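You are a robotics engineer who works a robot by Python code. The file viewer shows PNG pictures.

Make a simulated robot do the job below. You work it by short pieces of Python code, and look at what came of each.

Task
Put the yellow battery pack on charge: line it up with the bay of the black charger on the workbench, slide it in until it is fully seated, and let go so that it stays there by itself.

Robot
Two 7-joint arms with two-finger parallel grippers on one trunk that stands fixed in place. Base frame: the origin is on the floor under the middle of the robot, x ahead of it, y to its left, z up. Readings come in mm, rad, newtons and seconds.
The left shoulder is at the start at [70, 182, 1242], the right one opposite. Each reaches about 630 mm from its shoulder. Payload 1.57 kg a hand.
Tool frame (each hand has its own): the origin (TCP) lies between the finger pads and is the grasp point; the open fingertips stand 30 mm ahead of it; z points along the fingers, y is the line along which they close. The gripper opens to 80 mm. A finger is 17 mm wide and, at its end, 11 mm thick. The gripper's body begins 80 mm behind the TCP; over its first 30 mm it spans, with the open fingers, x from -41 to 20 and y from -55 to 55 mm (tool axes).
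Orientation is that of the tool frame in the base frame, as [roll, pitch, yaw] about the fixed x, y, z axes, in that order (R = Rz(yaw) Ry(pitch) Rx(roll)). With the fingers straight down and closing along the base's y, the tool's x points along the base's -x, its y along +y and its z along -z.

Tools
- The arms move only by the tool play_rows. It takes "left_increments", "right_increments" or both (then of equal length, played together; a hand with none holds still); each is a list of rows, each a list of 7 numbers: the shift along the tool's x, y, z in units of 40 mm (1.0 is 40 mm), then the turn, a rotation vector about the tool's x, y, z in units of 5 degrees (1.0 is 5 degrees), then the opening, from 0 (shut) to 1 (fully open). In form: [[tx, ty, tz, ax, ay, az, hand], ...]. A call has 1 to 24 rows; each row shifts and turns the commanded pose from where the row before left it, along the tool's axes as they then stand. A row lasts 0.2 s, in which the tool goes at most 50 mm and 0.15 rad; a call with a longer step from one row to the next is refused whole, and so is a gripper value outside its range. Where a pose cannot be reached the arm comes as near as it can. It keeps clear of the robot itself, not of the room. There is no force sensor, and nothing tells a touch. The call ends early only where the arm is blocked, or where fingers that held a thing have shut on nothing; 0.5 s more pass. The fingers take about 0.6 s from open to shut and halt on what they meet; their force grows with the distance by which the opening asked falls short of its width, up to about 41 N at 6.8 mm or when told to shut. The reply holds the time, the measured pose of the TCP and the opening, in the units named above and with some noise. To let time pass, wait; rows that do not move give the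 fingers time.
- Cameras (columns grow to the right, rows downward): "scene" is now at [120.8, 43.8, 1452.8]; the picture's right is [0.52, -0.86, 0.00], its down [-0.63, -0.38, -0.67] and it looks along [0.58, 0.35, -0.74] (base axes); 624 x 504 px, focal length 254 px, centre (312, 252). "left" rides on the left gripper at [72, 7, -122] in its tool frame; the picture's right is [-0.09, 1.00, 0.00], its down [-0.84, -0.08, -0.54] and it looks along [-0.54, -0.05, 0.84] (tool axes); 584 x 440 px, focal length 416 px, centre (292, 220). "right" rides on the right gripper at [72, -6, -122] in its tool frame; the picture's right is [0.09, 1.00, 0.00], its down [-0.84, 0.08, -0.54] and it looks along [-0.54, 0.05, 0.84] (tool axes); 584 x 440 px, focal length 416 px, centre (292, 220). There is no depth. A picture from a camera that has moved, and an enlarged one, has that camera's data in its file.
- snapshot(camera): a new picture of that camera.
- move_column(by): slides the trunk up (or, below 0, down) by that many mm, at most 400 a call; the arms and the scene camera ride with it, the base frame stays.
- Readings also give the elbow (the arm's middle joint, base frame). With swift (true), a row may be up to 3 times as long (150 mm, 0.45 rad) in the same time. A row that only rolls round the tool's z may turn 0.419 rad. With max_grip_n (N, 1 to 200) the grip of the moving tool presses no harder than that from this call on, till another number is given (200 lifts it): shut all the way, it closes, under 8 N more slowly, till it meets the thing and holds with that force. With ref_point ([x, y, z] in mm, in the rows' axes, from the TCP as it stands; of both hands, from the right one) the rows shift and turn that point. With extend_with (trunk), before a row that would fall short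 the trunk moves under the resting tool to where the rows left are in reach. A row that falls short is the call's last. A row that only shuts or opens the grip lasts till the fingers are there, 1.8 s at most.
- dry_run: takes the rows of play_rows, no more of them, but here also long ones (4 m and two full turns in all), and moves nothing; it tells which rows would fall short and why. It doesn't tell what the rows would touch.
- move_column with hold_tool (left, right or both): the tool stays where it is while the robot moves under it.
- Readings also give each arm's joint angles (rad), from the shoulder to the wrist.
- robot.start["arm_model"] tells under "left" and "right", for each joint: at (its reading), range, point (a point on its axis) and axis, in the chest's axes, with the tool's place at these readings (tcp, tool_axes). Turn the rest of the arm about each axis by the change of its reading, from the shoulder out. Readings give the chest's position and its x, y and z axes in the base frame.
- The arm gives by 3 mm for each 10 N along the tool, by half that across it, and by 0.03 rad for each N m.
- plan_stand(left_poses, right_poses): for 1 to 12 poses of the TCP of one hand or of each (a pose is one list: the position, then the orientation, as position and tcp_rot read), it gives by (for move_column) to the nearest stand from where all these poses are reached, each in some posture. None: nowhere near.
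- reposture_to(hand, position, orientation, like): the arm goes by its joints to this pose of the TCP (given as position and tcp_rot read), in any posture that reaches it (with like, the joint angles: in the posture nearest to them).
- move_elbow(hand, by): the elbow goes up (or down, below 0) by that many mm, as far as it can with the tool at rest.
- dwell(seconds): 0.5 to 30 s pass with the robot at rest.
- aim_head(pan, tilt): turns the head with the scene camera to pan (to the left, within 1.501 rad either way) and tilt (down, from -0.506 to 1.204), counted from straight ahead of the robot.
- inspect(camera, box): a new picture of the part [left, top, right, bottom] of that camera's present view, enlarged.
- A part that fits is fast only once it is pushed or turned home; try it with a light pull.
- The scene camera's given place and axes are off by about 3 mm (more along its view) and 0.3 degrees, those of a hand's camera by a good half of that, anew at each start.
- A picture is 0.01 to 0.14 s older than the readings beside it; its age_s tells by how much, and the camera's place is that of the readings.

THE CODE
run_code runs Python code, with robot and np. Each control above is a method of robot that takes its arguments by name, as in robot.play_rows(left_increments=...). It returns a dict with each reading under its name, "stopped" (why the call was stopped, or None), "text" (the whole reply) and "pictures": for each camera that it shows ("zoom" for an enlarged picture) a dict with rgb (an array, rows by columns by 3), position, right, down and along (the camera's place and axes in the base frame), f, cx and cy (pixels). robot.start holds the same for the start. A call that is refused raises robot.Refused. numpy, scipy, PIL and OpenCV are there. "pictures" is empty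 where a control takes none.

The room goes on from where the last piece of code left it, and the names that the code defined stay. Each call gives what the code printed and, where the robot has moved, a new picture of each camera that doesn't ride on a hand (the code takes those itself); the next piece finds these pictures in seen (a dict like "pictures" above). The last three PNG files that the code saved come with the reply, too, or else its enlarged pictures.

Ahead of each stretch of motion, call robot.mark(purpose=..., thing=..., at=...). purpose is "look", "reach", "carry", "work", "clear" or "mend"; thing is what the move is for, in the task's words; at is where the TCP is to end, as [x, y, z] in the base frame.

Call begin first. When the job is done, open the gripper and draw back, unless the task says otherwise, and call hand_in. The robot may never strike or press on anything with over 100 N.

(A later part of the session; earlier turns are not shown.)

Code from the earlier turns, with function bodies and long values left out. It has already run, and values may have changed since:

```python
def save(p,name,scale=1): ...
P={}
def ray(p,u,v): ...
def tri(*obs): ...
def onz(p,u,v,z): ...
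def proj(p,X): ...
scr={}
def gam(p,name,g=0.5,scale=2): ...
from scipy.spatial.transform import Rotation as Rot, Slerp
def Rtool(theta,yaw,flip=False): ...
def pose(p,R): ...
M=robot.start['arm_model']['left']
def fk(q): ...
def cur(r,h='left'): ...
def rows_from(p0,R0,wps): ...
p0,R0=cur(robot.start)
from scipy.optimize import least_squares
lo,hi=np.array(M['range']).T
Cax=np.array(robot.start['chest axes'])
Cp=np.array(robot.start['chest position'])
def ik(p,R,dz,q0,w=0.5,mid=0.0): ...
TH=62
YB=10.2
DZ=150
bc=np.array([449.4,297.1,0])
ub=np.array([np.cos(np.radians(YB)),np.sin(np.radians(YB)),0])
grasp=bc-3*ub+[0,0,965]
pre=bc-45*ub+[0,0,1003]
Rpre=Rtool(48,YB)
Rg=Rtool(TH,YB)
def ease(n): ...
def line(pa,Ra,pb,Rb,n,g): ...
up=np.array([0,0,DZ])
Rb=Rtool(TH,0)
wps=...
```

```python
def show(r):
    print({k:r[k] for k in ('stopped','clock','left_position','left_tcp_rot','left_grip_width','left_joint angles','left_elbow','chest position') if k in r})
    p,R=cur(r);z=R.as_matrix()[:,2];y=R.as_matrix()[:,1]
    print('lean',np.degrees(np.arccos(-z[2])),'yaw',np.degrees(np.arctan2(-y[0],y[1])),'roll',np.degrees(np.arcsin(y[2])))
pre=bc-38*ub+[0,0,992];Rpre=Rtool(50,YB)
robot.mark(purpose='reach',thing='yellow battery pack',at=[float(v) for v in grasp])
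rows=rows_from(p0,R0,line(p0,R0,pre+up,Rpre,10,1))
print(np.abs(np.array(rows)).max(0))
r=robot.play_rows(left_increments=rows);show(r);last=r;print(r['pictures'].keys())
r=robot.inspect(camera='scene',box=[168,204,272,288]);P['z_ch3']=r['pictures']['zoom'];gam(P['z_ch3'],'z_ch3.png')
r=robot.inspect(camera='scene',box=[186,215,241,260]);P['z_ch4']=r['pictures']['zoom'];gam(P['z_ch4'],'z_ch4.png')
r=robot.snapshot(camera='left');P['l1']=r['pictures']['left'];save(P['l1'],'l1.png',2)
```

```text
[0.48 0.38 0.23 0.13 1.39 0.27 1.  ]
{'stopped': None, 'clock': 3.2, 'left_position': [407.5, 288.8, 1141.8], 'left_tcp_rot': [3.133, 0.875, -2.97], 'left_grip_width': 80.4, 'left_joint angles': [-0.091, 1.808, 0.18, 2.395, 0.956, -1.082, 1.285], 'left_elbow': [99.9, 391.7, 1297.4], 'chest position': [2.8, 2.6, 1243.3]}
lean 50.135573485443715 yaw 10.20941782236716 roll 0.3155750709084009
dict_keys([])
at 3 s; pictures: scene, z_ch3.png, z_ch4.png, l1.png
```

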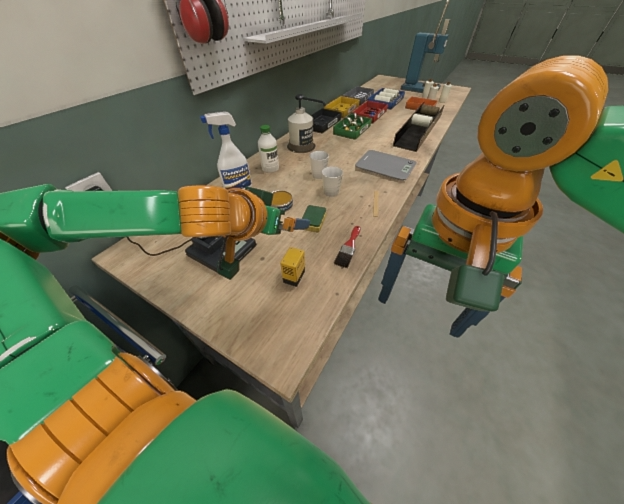

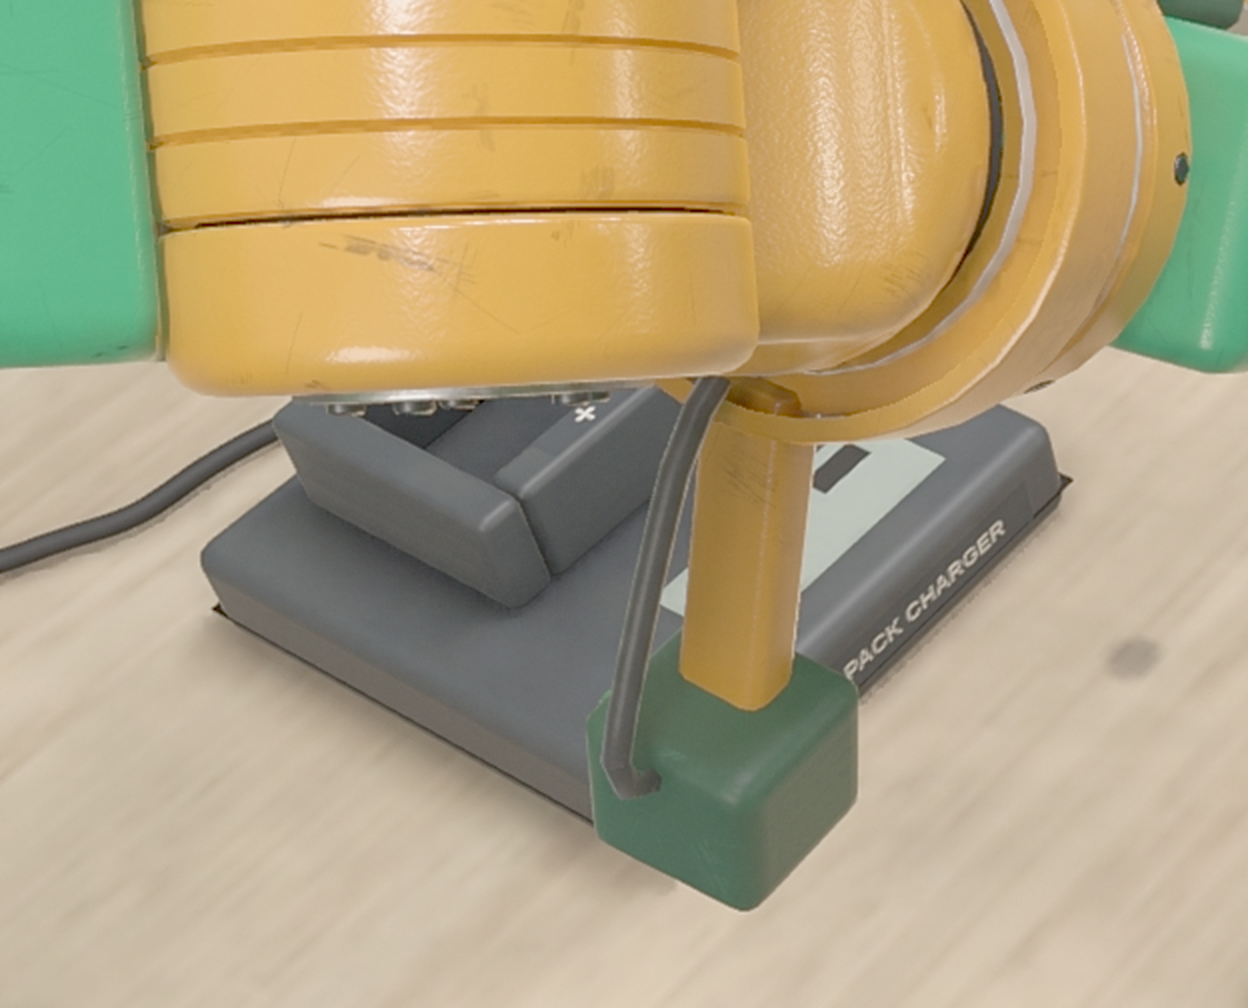

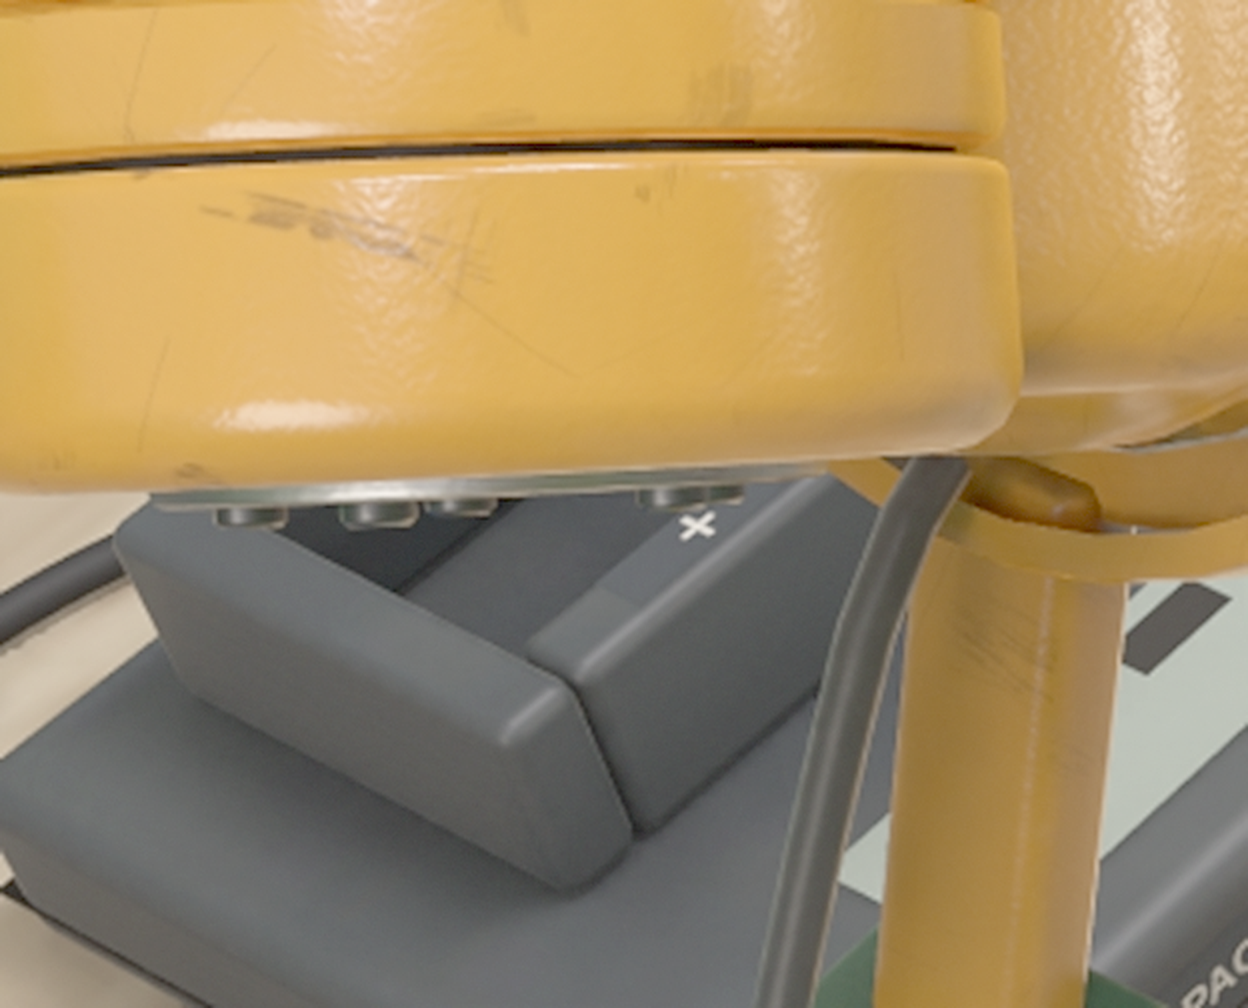

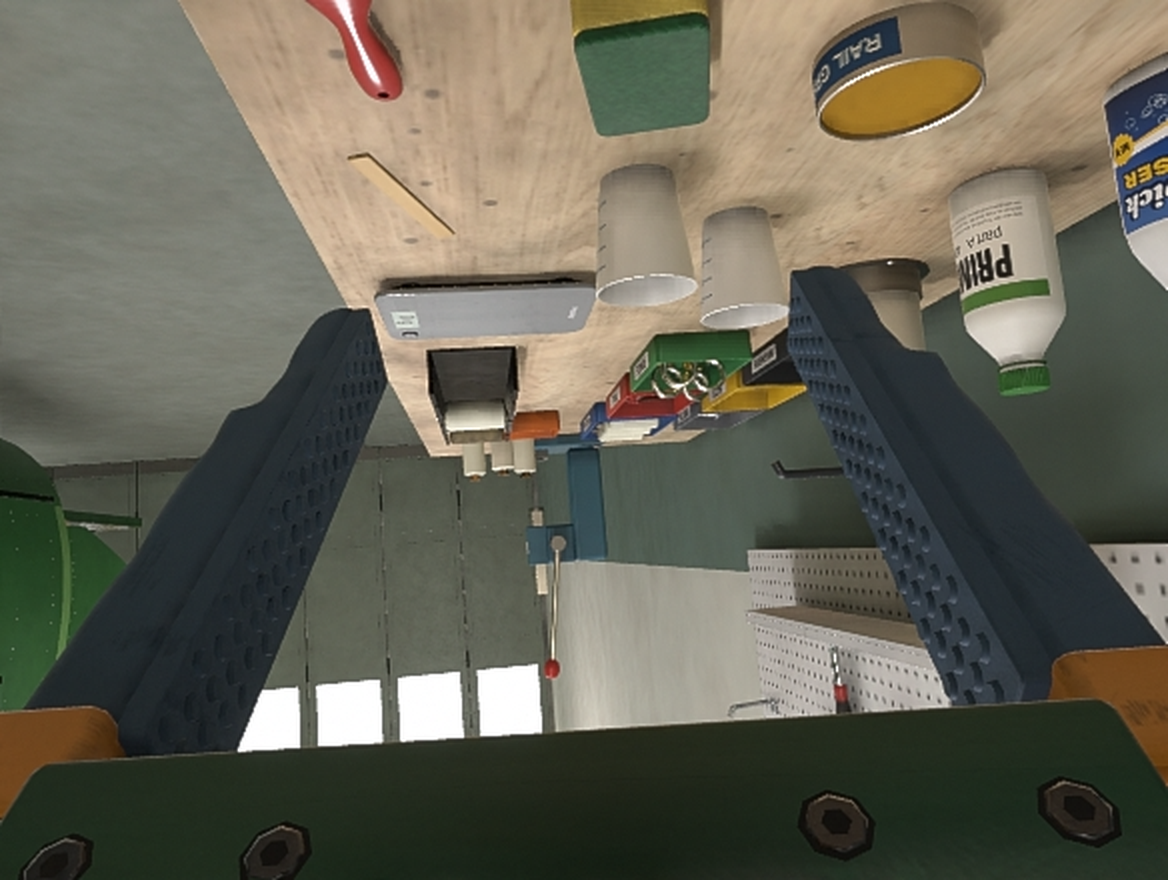

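```python
print(last['text'])
for i in range(4):
    r=robot.snapshot(camera='left');p=r['pictures']['left'];print({k:v for k,v in r.items() if k not in('pictures',)},p['position'],p['along']*100)
pp,RR=cur(last);print(RR.inv().apply(p['position']-pp),R0.inv().apply(P['l0']['position']-p0))
pts,T=fk(last['left_joint angles']);print(np.array(last['chest axes']).T@pts[-1]+last['chest position'],Cax.T@np.array(M['tcp'])+Cp)
print(P['z_ch3']['position'],P['z_ch3']['along']*100,P['z_ch']['along']*100)
```

```text
clock: 3.2
left_position: [407.5, 288.8, 1141.8]
left_tcp_rot: [3.133, 0.875, -2.97]
left_grip_width: 80.4
left_joint angles: [-0.091, 1.808, 0.18, 2.395, 0.956, -1.082, 1.285]
left_elbow: [99.9, 391.7, 1297.4]
right_position: [329.1, 10.5, 1187.0]
right_tcp_rot: [-3.139, -0.002, 3.142]
right_grip_width: 80.0
right_joint angles: [1.997, 0.07, -1.4, 1.353, -1.185, 1.841, -1.768]
right_elbow: [268.3, -173.3, 1338.0]
left joints allow a turn about the tool's z of: [5.061, -1.745]
trunk travel left (down, up): [-880.0, 60.0]
chest position: [2.8, 2.6, 1243.3]
chest axes: [[1.0, 0.0, -0.0022], [0.0, 1.0, -0.0016], [0.0022, 0.0016, 1.0]]
head pan, tilt: [0.543, 0.829]
{'stopped': None, 'text': 'taken', 'taken': ''} [ 269.9  270.  1166. ] [ 98.41  12.54 -12.54]
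{'stopped': None, 'text': 'taken', 'taken': ''} [ 269.9  270.  1166. ] [ 98.41  12.54 -12.54]
{'stopped': None, 'text': 'taken', 'taken': ''} [ 269.9  270.  1166. ] [ 98.41  12.54 -12.54]
{'stopped': None, 'text': 'taken', 'taken': ''} [ 269.9  270.  1166. ] [ 98.41  12.54 -12.54]
[  70.39    6.02 -121.99] [  74.1     5.18 -122.  ]
[ 405.73  287.12 1143.49] [ 259.85  384.3  1142.22]
[ 121.1   43.3 1452.9] [ 57.66  34.78 -73.93] [ 57.69  34.73 -73.93]
at 3 s; pictures: none, as the robot has not moved
```

```python
RD={'l0':robot.start,'l1':last}
r=robot.move_column(by=-150);show(r);last=r;RD['l2']=r
r=robot.snapshot(camera='left');P['l2']=r['pictures']['left'];save(P['l2'],'l2.png',2)
r=robot.snapshot(camera='scene');P['s2']=r['pictures']['scene']
def zoom(cam,ref,X,w,name,g=0.6):
    u,v=proj(ref,X);h=w*ref['rgb'].shape[0]/ref['rgb'].shape[1]
    r=robot.inspect(camera=cam,box=[int(round(t)) for t in (u-w/2,v-h/2,u+w/2,v+h/2)]);P[name]=r['pictures']['zoom'];gam(P[name],name+'.png',g)
zoom('scene',P['s2'],[421,540,925],104,'z_ch5',0.5)
zoom('scene',P['s2'],[440,297,955],110,'z_bat2',0.7)
print(P['l2']['position'])
```

```text
{'stopped': None, 'clock': 5.6, 'left_position': [406.8, 283.5, 1007.8], 'left_tcp_rot': [-3.077, 0.916, -2.918], 'left_grip_width': 80.4, 'left_joint angles': [-0.047, 1.761, 0.187, 2.386, 0.965, -1.079, 1.265], 'left_elbow': [91.7, 396.4, 1138.7], 'chest position': [-4.6, -1.7, 1093.1]}
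lean 52.57461721188995 yaw 9.873961729185387 roll -2.252844891009157
[ 265.   265.1 1025.6]
at 6 s; pictures: scene, l2.png, z_ch5.png, z_bat2.png
```

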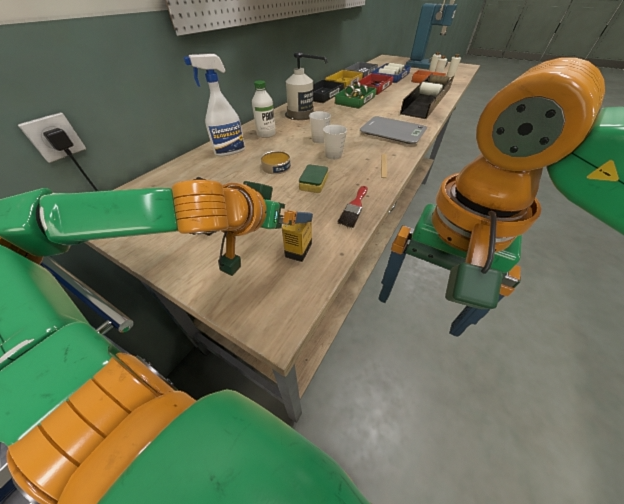

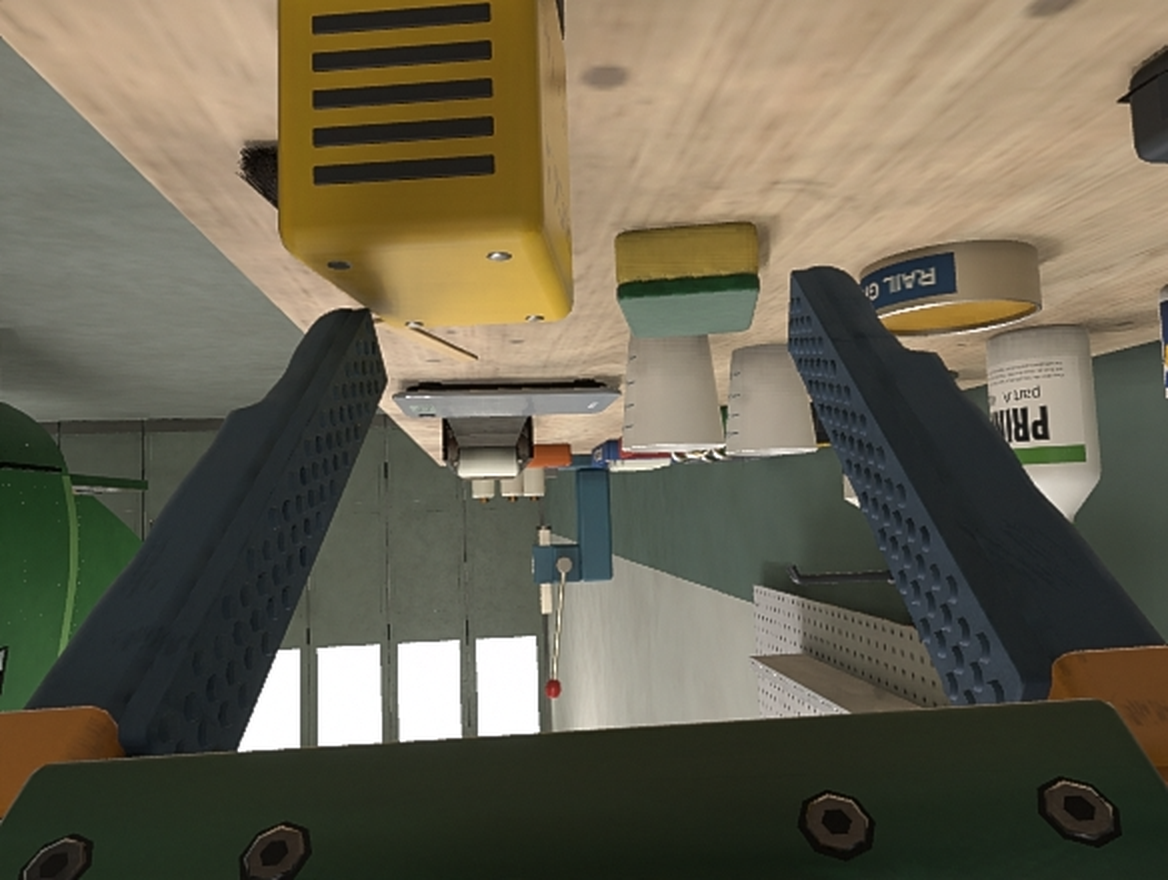

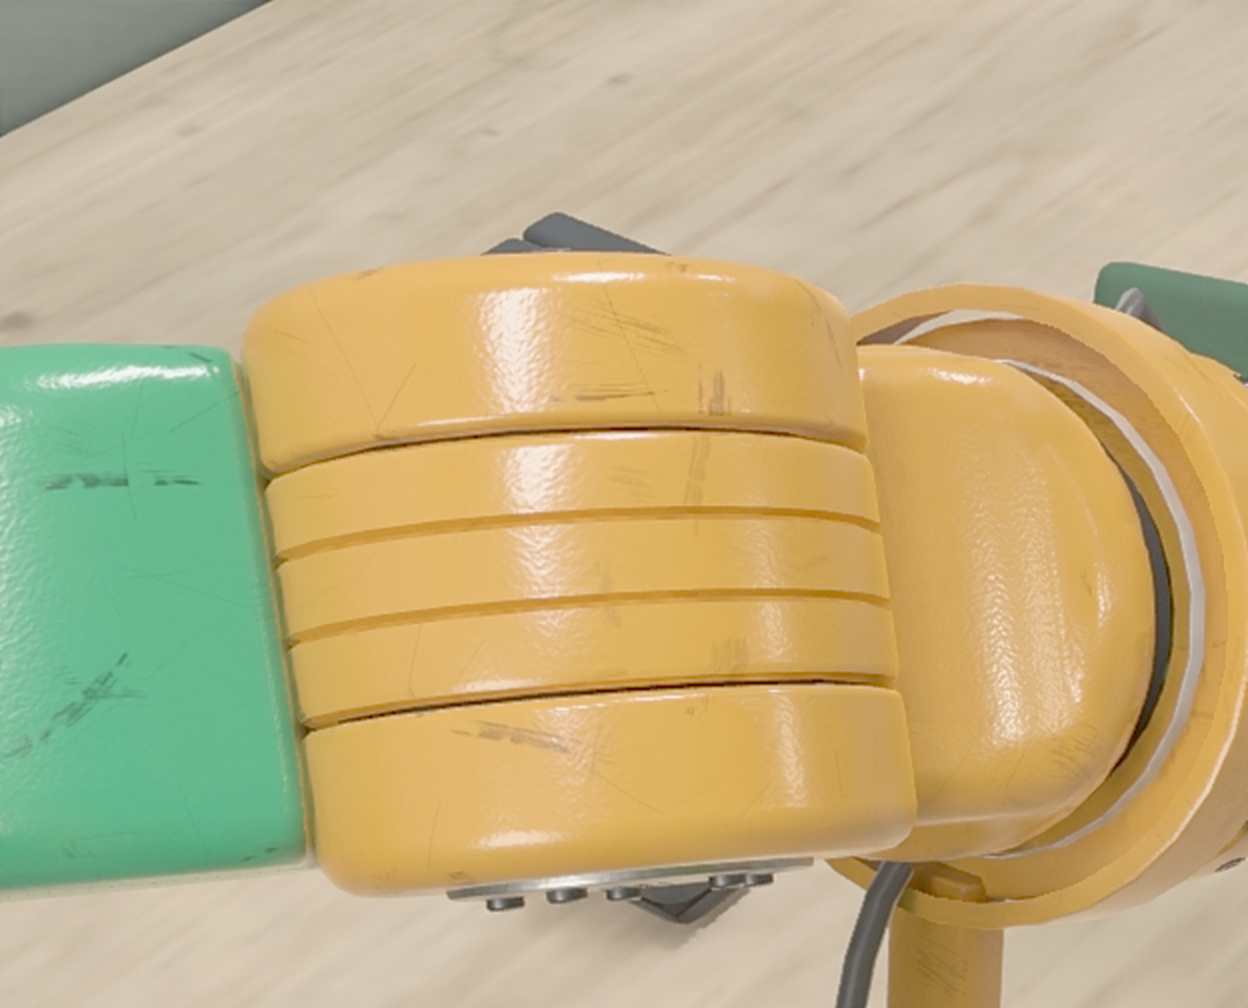

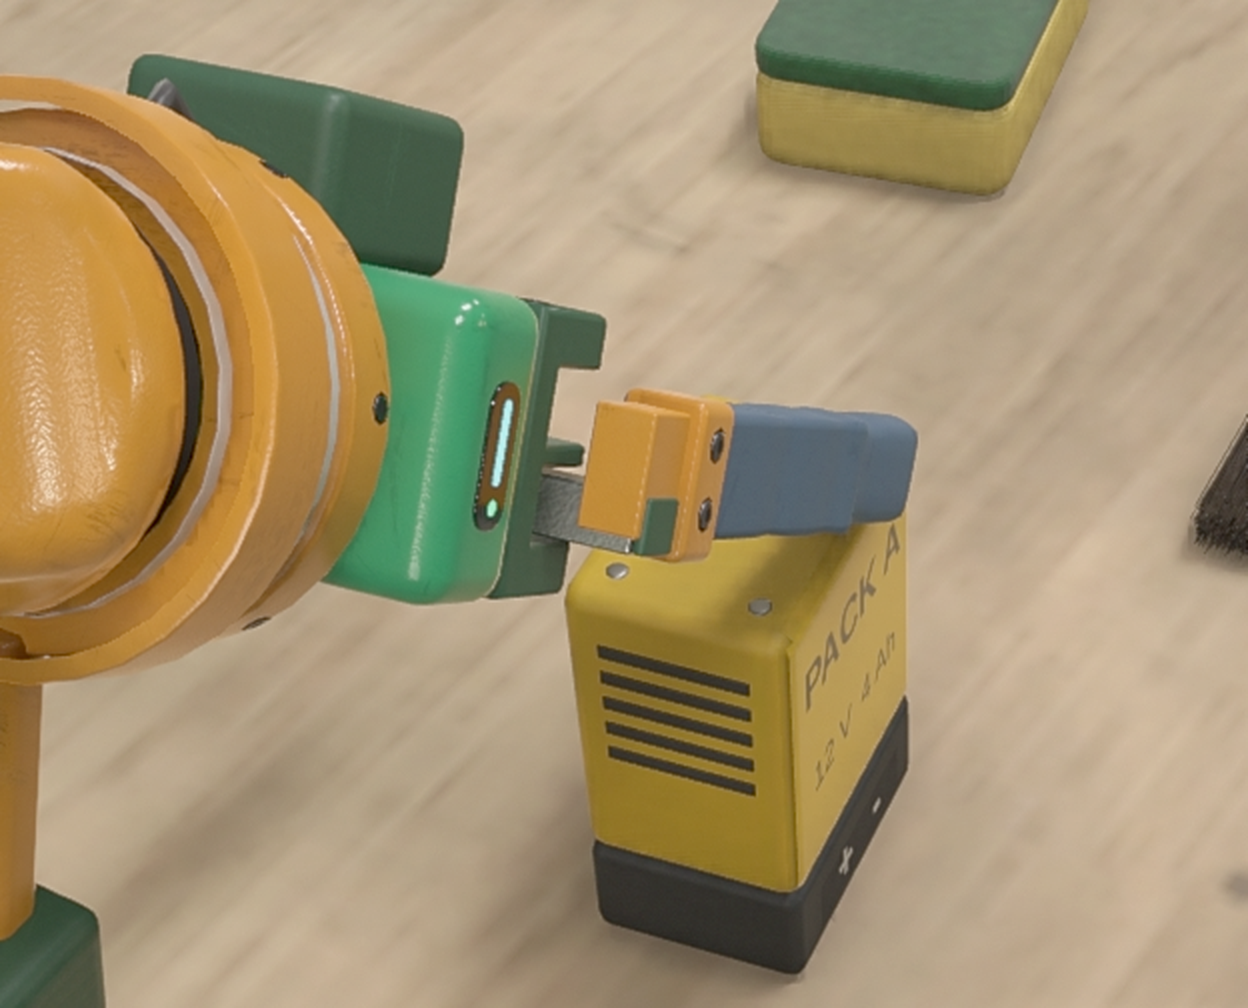

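```python
print(last['text'])
for k in 'ABCD': print(k,proj(P['l2'],scr[k])*2,proj(P['z_bat2'],scr[k])*2)
print('D',tri((P['z_bat2'],617/2,571/2),(P['l2'],499/2,256/2)))
print('C',tri((P['z_bat2'],760/2,606/2),(P['l2'],339/2,265/2)))
print(onz(P['z_bat2'],617/2,571/2,985.5),onz(P['z_bat2'],760/2,606/2,985.5))
for uv in ((499,256),(339,265),(535,318),(414,324)): print(onz(P['l2'],uv[0]/2,uv[1]/2,985.5))
print('knot',onz(P['z_bat'],1210/2,905/2,899),onz(P['z_bat2'],1246/2,885/2,899))
print('knot2',onz(P['z_bat'],765/2,495/2,899),onz(P['l2'],604/2,75/2,899))
print('charger corner',onz(P['z_ch'],338,428,901),onz(P['z_ch5'],683/2,925/2,901),onz(P['z_ch'],522,246,901),onz(P['l2'],1118/2,99/2,901))
pp,RR=cur(last);print('tips',pp+RR.apply([0,-42,30]),pp+RR.apply([0,42,30]))
```

```text
clock: 5.6
left_position: [406.8, 283.5, 1007.8]
left_tcp_rot: [-3.077, 0.916, -2.918]
left_grip_width: 80.4
left_joint angles: [-0.047, 1.761, 0.187, 2.386, 0.965, -1.079, 1.265]
left_elbow: [91.7, 396.4, 1138.7]
right_position: [323.7, 6.5, 1040.0]
right_tcp_rot: [3.14, 0.002, 3.14]
right_grip_width: 80.0
right_joint angles: [1.993, 0.065, -1.405, 1.339, -1.189, 1.84, -1.778]
right_elbow: [269.5, -174.1, 1186.0]
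trunk travel left (down, up): [-730.0, 210.0]
chest position: [-4.6, -1.7, 1093.1]
chest axes: [[1.0, 0.0001, 0.0047], [-0.0001, 1.0, 0.002], [-0.0047, -0.002, 1.0]]
head pan, tilt: [0.543, 0.829]
A [677.22 344.61] [631.65 262.36]
B [574.66 350.99] [759.48 290.5 ]
C [558.54 309.87] [661.72 432.01]
D [687.11 302.18] [529.13 399.87]
D (array([397.52, 267.68, 984.27]), [0.48, 0.48])
C (array([402.1 , 241.88, 984.62]), [0.19, 0.19])
[396.04 266.23 985.5 ] [401.12 241.11 985.5 ]
[394.7  267.96 985.5 ]
[399.66 242.42 985.5 ]
[437.9  276.13 985.5 ]
[442.74 250.6  985.5 ]
knot [461.88 173.37 899.  ] [461.32 173.61 899.  ]
knot2 [502.55 296.12 899.  ] [498.02 302.4  899.  ]
charger corner [352.85 459.01 901.  ] [351.81 459.65 901.  ] [494.39 461.34 901.  ] [500.28 469.14 901.  ]
tips [437.58 245.53 991.22] [423.19 328.22 987.92]
at 6 s; pictures: none, as the robot has not moved
```

```python
robot.mark(purpose='mend',thing='yellow battery pack',at=[408,288,1062])
r=robot.move_column(by=70);show(r);last=r;RD['l3']=r
r=robot.snapshot(camera='left');P['l3']=r['pictures']['left'];save(P['l3'],'l3.png',2)
r=robot.snapshot(camera='scene');P['s3']=r['pictures']['scene']
zoom('scene',P['s3'],[421,259,945],90,'z_bat3',0.7)
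r=robot.snapshot(camera='right');P['r3']=r['pictures']['right'];save(P['r3'],'r3.png',2)
print(P['l3']['position'])
```

```text
{'stopped': None, 'clock': 7.0, 'left_position': [409.6, 288.6, 1062.0], 'left_tcp_rot': [3.14, 0.87, -2.962], 'left_grip_width': 80.4, 'left_joint angles': [-0.108, 1.81, 0.204, 2.389, 0.965, -1.087, 1.286], 'left_elbow': [98.3, 393.2, 1216.8], 'chest position': [3.0, 2.8, 1162.5]}
lean 49.8473894816228 yaw 10.359647902336455 roll 0.05884190965360777
[ 269.9  270.  1085.8]
at 7 s; pictures: scene, l3.png, z_bat3.png, r3.png
```

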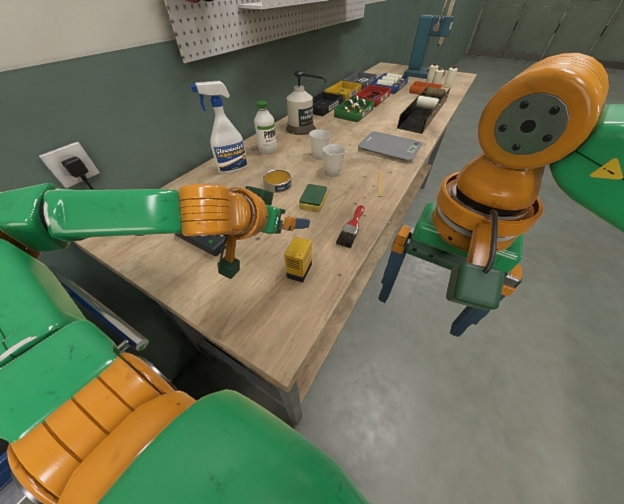

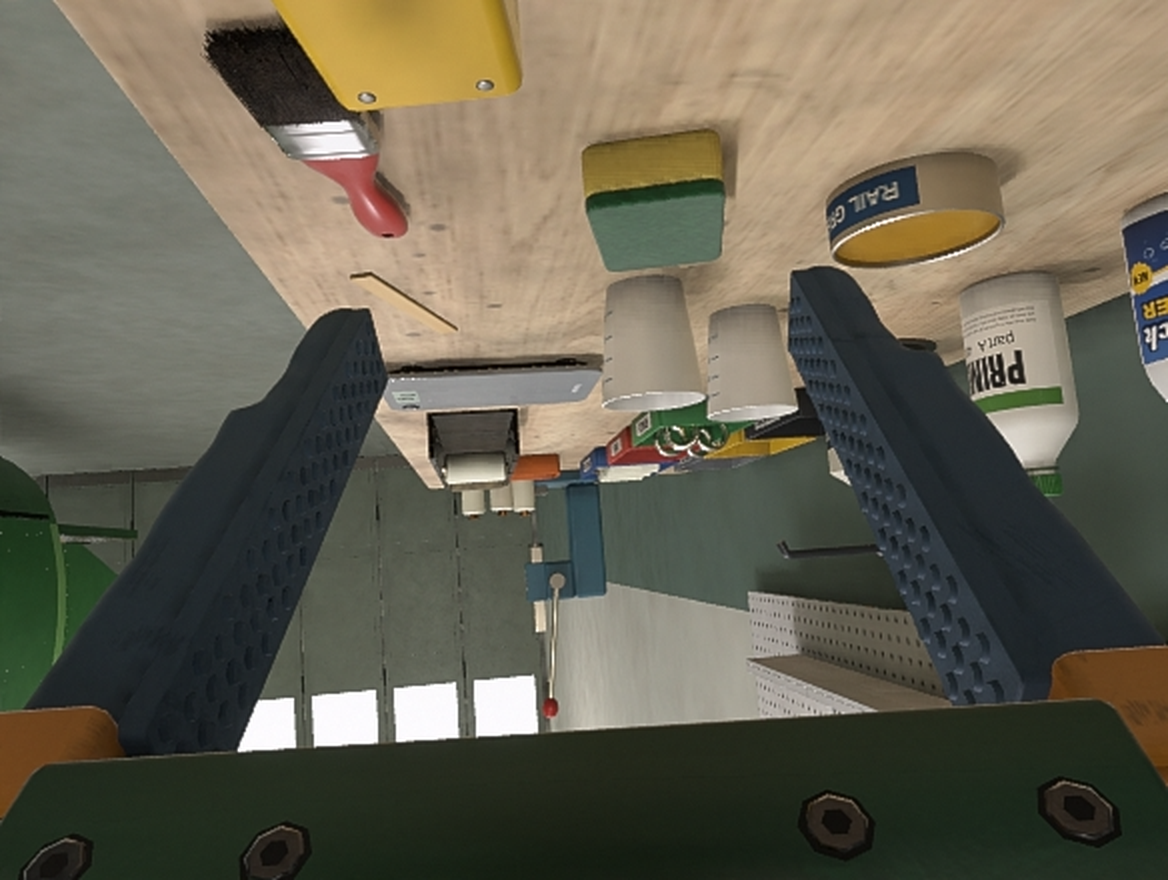

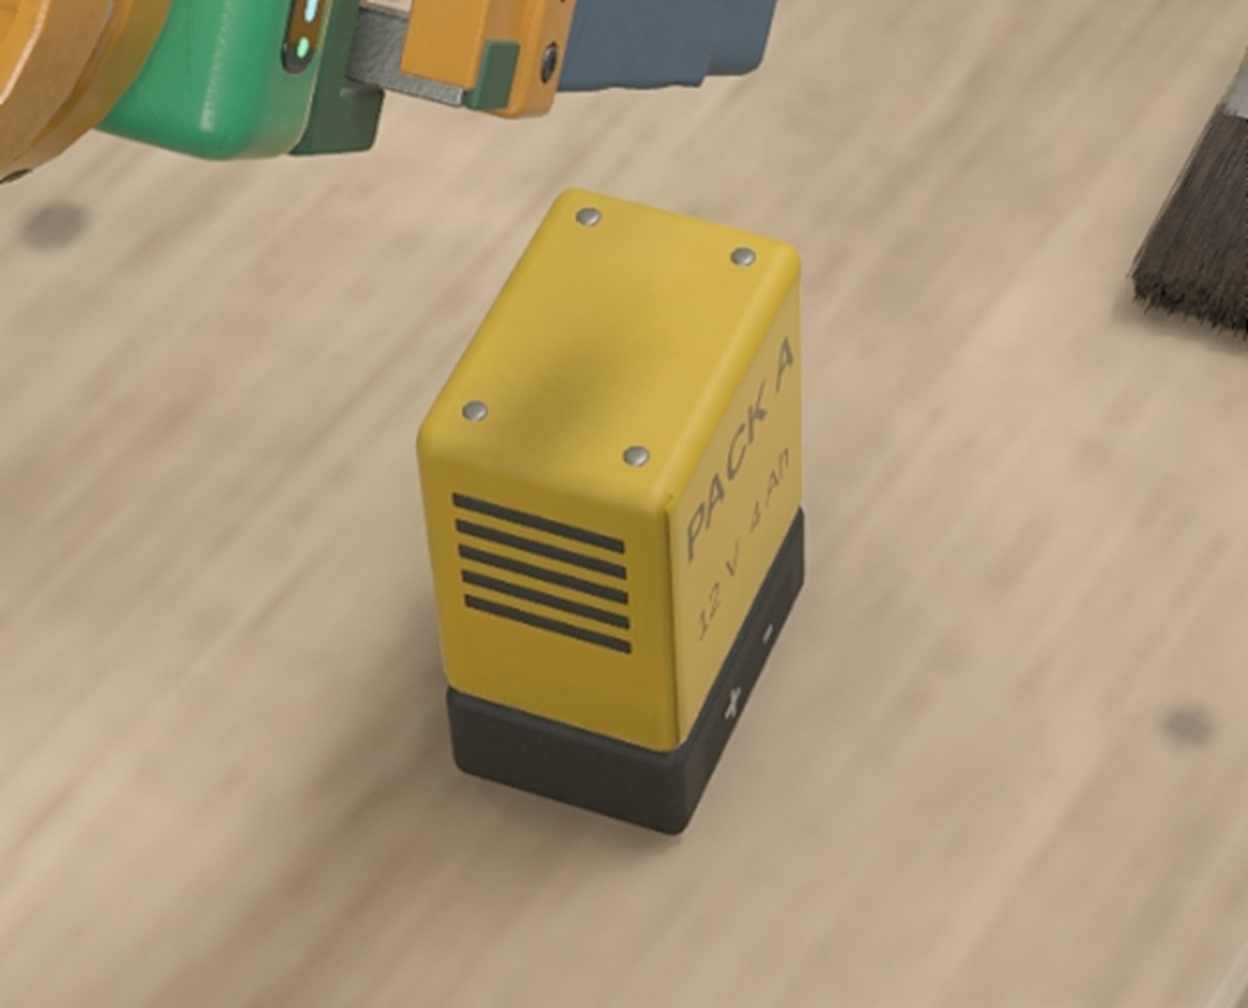

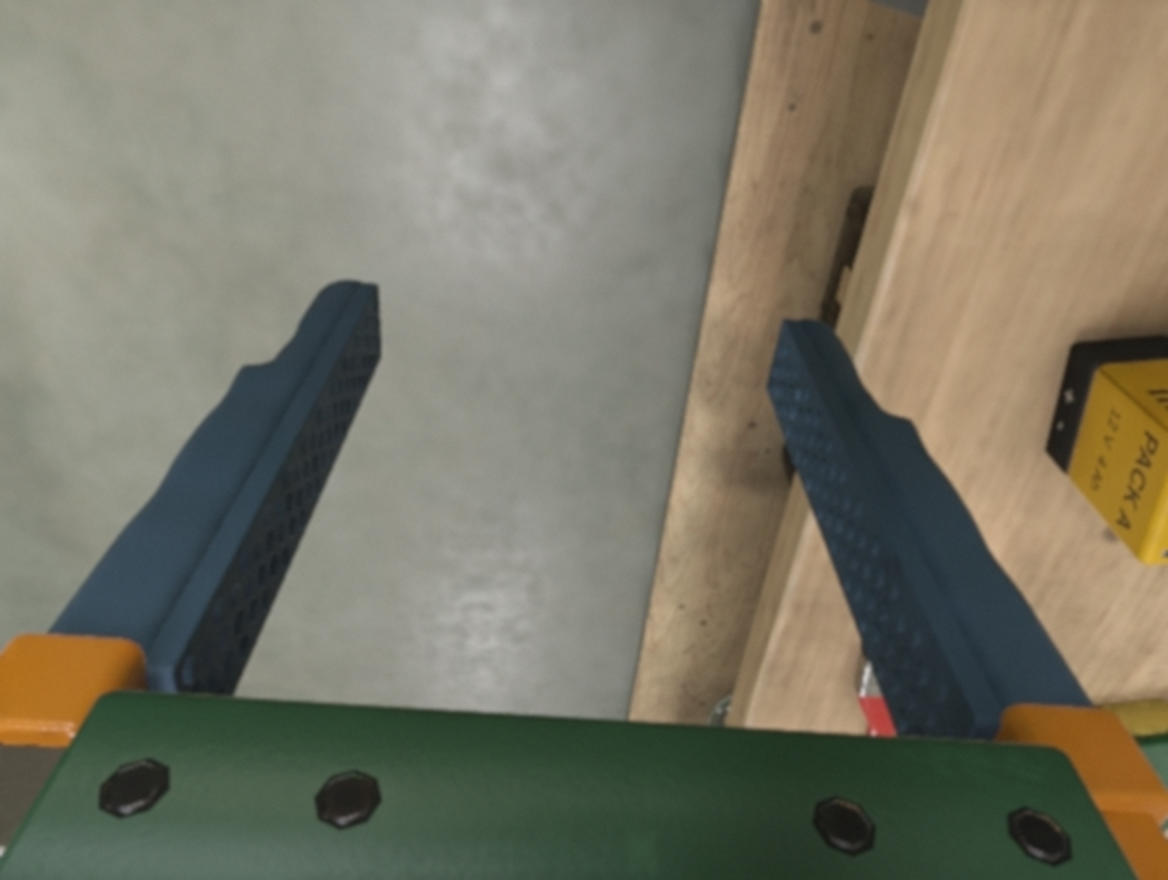

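```python
s3={k:onz(P['z_bat3'],u/2,v/2,985.0) for k,(u,v) in dict(A=(588,217),B=(743,257),C=(636,456),D=(475,411)).items()}
print(s3,np.mean(list(s3.values()),0))
d=s3['A']-s3['D']+s3['B']-s3['C'];e=s3['A']-s3['B']+s3['D']-s3['C'];print(np.degrees(np.arctan2(d[1],d[0])),np.degrees(np.arctan2(-e[0],e[1])))
print('A',tri((P['z_bat3'],588/2,217/2),(P['l3'],485/2,85/2)))
print('B',tri((P['z_bat3'],743/2,257/2),(P['l3'],366/2,98/2)))
def Rc(p): return Rot.from_matrix(np.array([p['right'],p['down'],p['along']]).T)
offs=[];rots=[]
for k in RD:
    pp,RR=cur(RD[k]);offs.append(RR.inv().apply(P[k]['position']-pp));rots.append(RR.inv()*Rc(P[k]));print(k,offs[-1],rots[-1].as_rotvec(degrees=True))
camR=Rot.concatenate(rots).mean();camT=np.array([72,6.6,-122.])
def tcp_from(p):
    R=Rc(p)*camR.inv();return np.array(p['position'])-R.apply(camT),R
def desc(p,R):
    z=R.as_matrix()[:,2];y=R.as_matrix()[:,1]
    print(p,'lean %.2f yaw %.2f roll %.2f'%(np.degrees(np.arccos(-z[2])),np.degrees(np.arctan2(-y[0],y[1])),np.degrees(np.arcsin(y[2]))))
for k in RD: desc(*tcp_from(P[k]))
```

```text
{'A': array([439.75, 275.02, 985.  ]), 'B': array([444.8 , 249.66, 985.  ]), 'C': array([401.78, 241.47, 985.  ]), 'D': array([396.91, 266.77, 985.  ])} [420.81 258.23 985.  ]
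10.841496396825487 11.076276269285826
A (array([441.17, 276.19, 983.77]), [0.42, 0.42])
B (array([445.6 , 250.25, 984.36]), [0.26, 0.26])
l0 [  74.1     5.18 -122.  ] [-24.83 -27.21  92.37]
l1 [  70.39    6.02 -121.99] [-24.69 -27.27  92.39]
l2 [  72.57    5.48 -124.36] [-24.8  -27.26  92.4 ]
l3 [  72.58    6.85 -122.94] [-24.93 -27.26  92.34]
[ 261.47  384.08 1141.29] lean 0.01 yaw -0.02 roll -0.00
[ 408.63  288.19 1142.86] lean 50.07 yaw 10.13 roll 0.29
[ 404.8   282.01 1008.81] lean 52.57 yaw 9.85 roll -2.23
[ 408.49  288.82 1062.36] lean 49.93 yaw 10.43 roll 0.07
at 7 s; pictures: none, as the robot has not moved
```

```python
YB=10.7;ub=np.array([np.cos(np.radians(YB)),np.sin(np.radians(YB)),0]);bc=np.array([421.3,258.7,0])
grasp=bc-2*ub+[0,0,965];Rg=Rtool(TH,YB)
pre=bc-2*ub+[0,0,1017];Rpre=Rtool(52,YB)
pc,Rcur=tcp_from(P['l3'])
w1=line(pc,Rcur,pre,Rpre,4,1);w2=line(pre,Rpre,grasp,Rg,5,1)
t=robot.dry_run(left_increments=rows_from(pc,Rcur,w1+w2))['text'];print(t)
if 'every row' in t:
    robot.mark(purpose='reach',thing='yellow battery pack',at=[float(v) for v in grasp])
    r=robot.play_rows(left_increments=rows_from(pc,Rcur,w1));show(r);last=r;RD['l4']=r
    r=robot.snapshot(camera='left');P['l4']=r['pictures']['left'];save(P['l4'],'l4.png',2);desc(*tcp_from(P['l4']))
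    r=robot.snapshot(camera='scene');P['s4']=r['pictures']['scene']
    zoom('scene',P['s4'],[421,259,945],90,'z_bat4',0.7)
    zoom('scene',P['s4'],[421,540,925],104,'z_ch6',0.5)
    for k in 'ABCD': print(k,proj(P['l4'],s3[k])*2)
```

```text
every row is in reach
{'stopped': None, 'clock': 8.4, 'left_position': [418.6, 257.4, 1015.7], 'left_tcp_rot': [-3.135, 0.911, -2.953], 'left_grip_width': 80.4, 'left_joint angles': [-0.621, 2.014, 0.391, 2.429, 0.569, -1.061, 1.77], 'left_elbow': [149.8, 375.2, 1233.0], 'chest position': [3.1, 1.5, 1161.8]}
lean 52.19742106838276 yaw 10.507109575624654 roll -0.23153155157594613
[ 418.64  258.   1015.82] lean 52.11 yaw 10.57 roll -0.25
A [644.53 266.44]
B [517.32 277.45]
C [476.61 196.28]
D [647.37 180.84]
at 8 s; pictures: scene, l4.png, z_bat4.png, z_ch6.png
```

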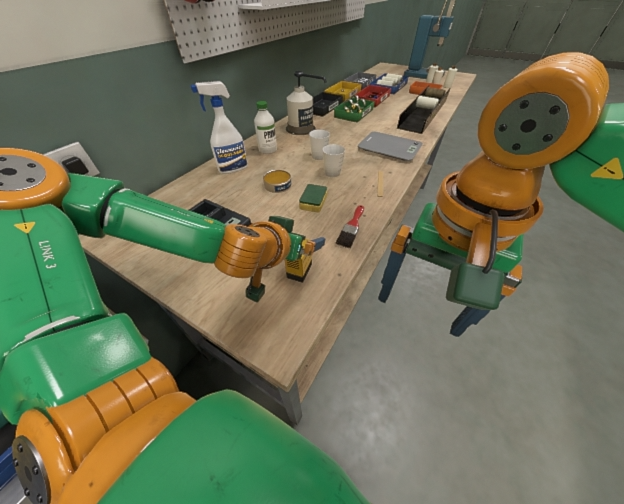

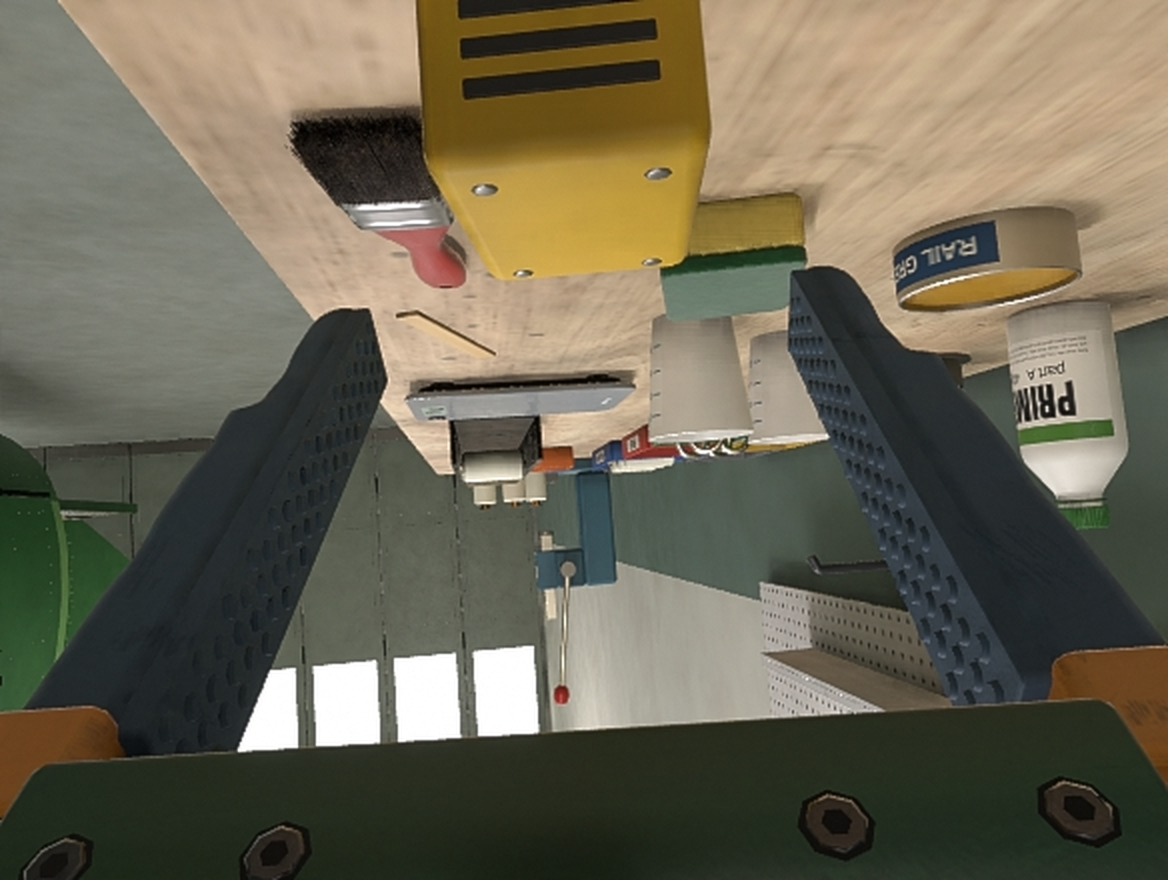

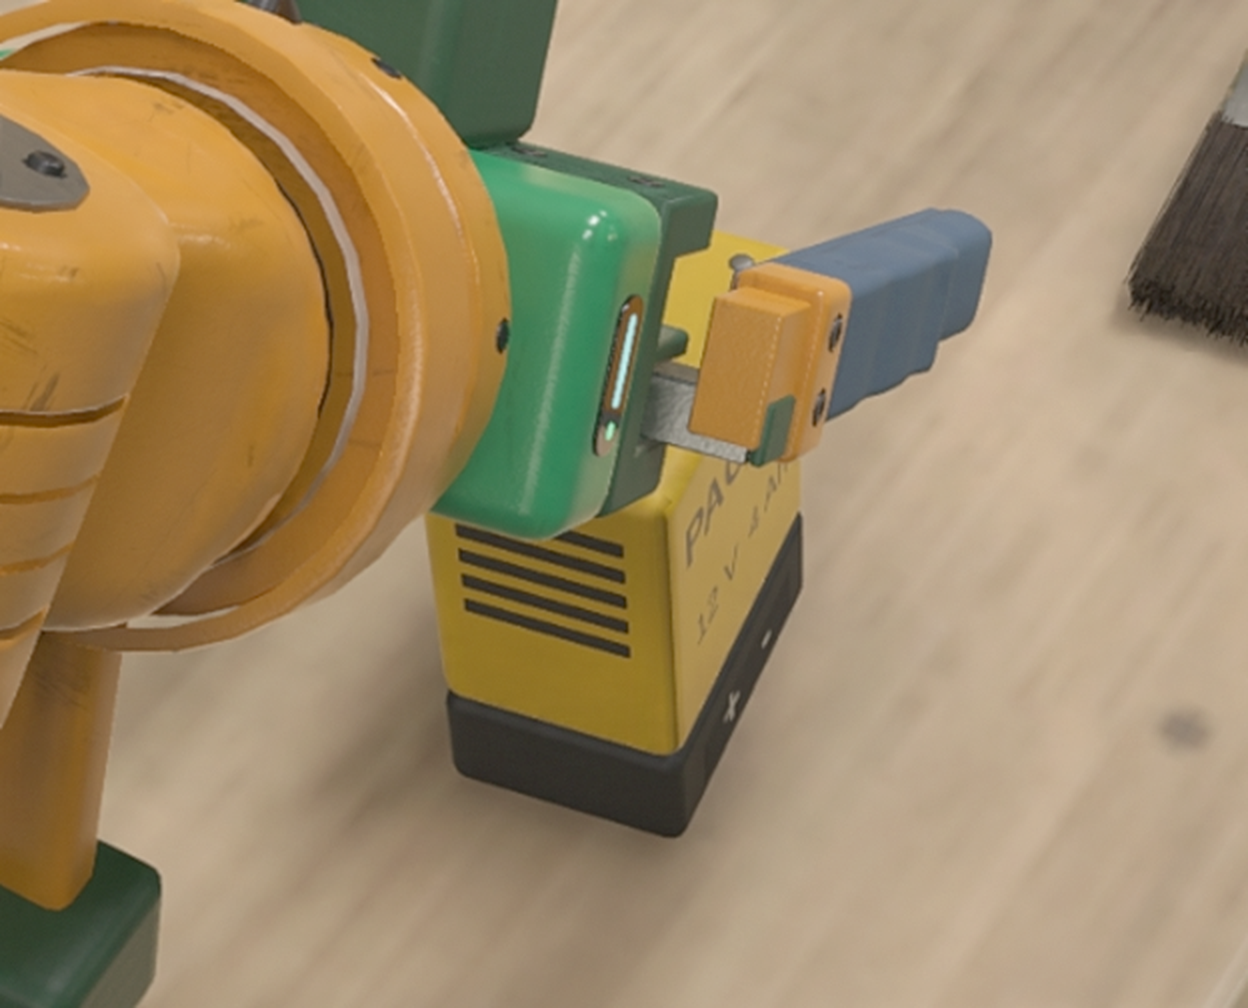

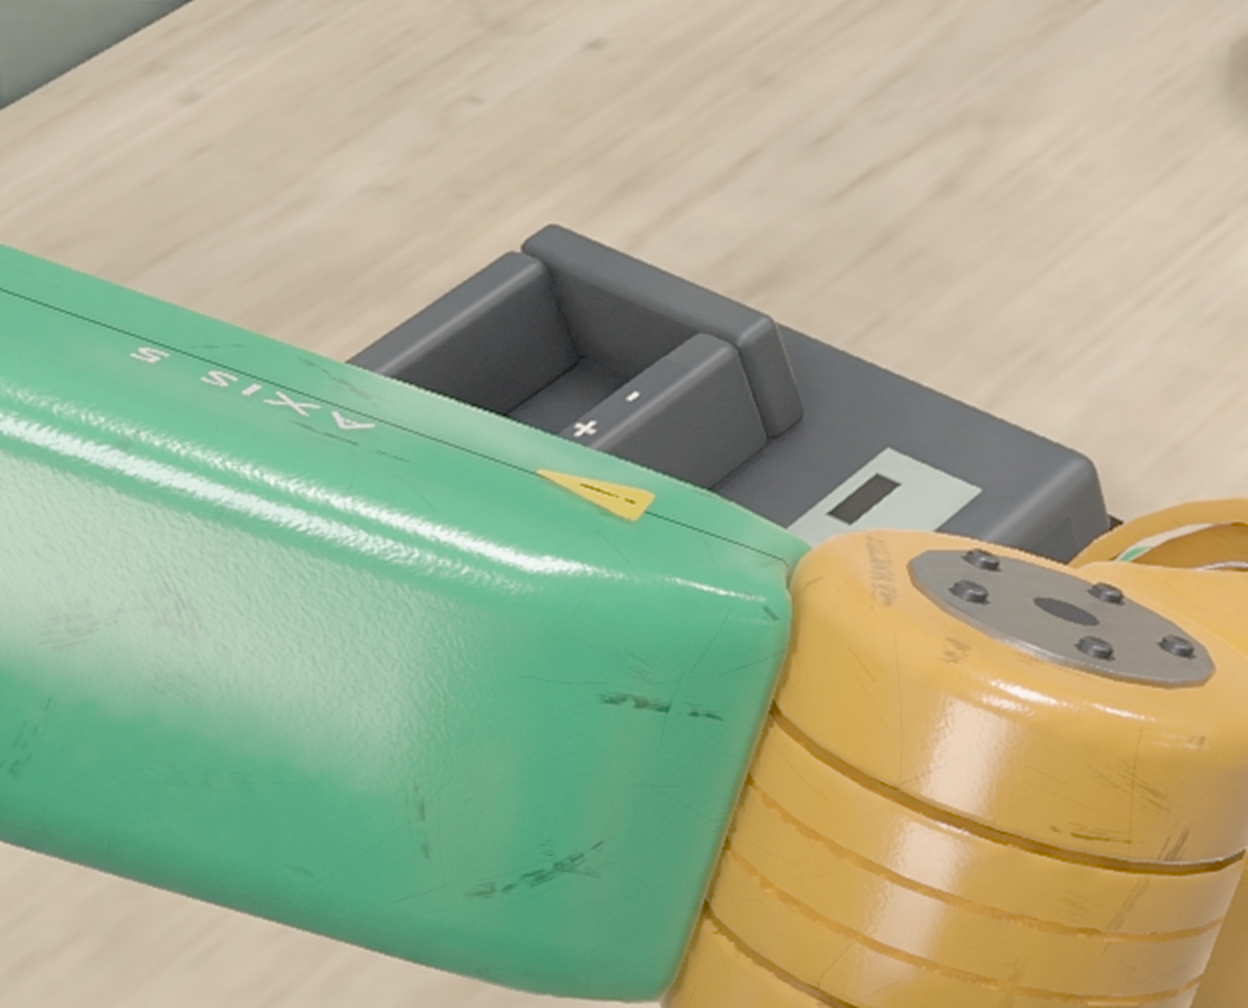

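```python
pc,Rcur=tcp_from(P['l4'])
print([proj(P['l4'],pc+Rcur.apply([8.5,y,30]))*2 for y in (-40.2,0,40.2)])
s4={}
for k,(a,b) in dict(A=((588,217),(651,262)),B=((743,257),(523,273)),C=((636,456),(484,190)),D=((475,411),(657,174))).items():
    s4[k],e=tri((P['z_bat3'],a[0]/2,a[1]/2),(P['l4'],b[0]/2,b[1]/2));print(k,s4[k],e)
print(np.mean(list(s4.values()),0))
d=s4['A']-s4['D']+s4['B']-s4['C'];e=s4['A']-s4['B']+s4['D']-s4['C'];print(np.degrees(np.arctan2(d[1],d[0])),np.degrees(np.arctan2(-e[0],e[1])))
w2=line(pc,Rcur,grasp,Rg,4,1)
for zc in (1040,1110):
    lift=[(grasp+[0,0,15],Rg,0),(grasp+[0,25,45],Rg,0),(grasp+[0,65,70],Rg,0)]
    w3=lift+line(lift[-1][0],Rg,[419,560,zc],Rb,9,0)+line([419,560,zc],Rb,[419,560,zc-57],Rb,6,0)+[(np.array([421,564,zc-57]),Rb,0)]
    print(zc,robot.dry_run(left_increments=rows_from(pc,Rcur,w2+w3))['text'])
```

```text
[array([377.89, 309.72]), array([580.6 , 292.27]), array([788.42, 274.38])]
A [441.09 276.37 983.53] [0.4, 0.4]
B [446.15 250.74 983.56] [0.27, 0.27]
C [403.06 242.5  983.4 ] [0.2, 0.2]
D [398.37 268.32 983.15] [0.42, 0.42]
[422.17 259.48 983.41]
10.741594429462506 10.731814994022834
1040 every row is in reach
1110 every row is in reach
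at 8 s; pictures: scene
```

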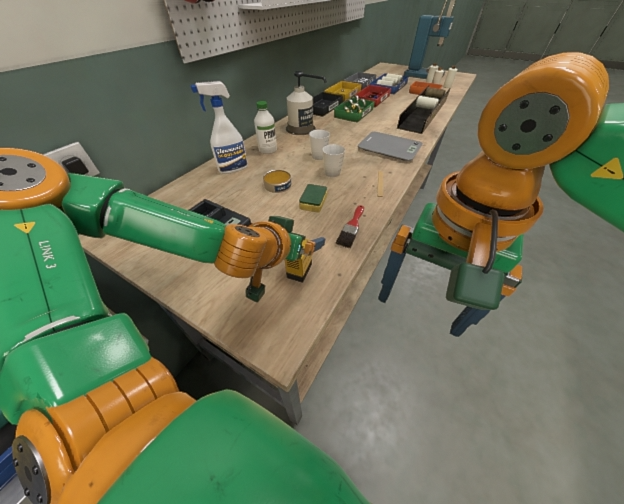

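```python
bc=np.array([422.1,259.5,0]);grasp=bc-2*ub+[0,0,964]
robot.mark(purpose='reach',thing='yellow battery pack',at=[float(v) for v in grasp])
w2=line(pc,Rcur,grasp,Rg,5,1)
rows=rows_from(pc,Rcur,w2)+[[0,0,0,0,0,0,0.6],[0,0,0,0,0,0,0]]
r=robot.play_rows(left_increments=rows);show(r);last=r;RD['l5']=r
r=robot.snapshot(camera='left');P['l5']=r['pictures']['left'];save(P['l5'],'l5.png',2);desc(*tcp_from(P['l5']))
r=robot.snapshot(camera='scene');P['s5']=r['pictures']['scene']
zoom('scene',P['s5'],[421,259,945],90,'z_bat5',0.7)
zoom('scene',P['s5'],[421,540,925],104,'z_ch7',0.5)
```

```text
{'stopped': None, 'clock': 10.9, 'left_position': [420.4, 260.4, 964.7], 'left_tcp_rot': [3.136, 1.078, -2.959], 'left_grip_width': 41.9, 'left_joint angles': [-1.096, 2.096, 0.386, 2.386, -0.066, -1.255, 2.182], 'left_elbow': [183.3, 365.9, 1196.6], 'chest position': [3.2, 2.3, 1164.3]}
lean 61.76533147436725 yaw 10.744096997960305 roll 0.1515946203074406
[420.38 259.79 964.44] lean 61.91 yaw 10.75 roll 0.19
at 11 s; pictures: scene, l5.png, z_bat5.png, z_ch7.png
```

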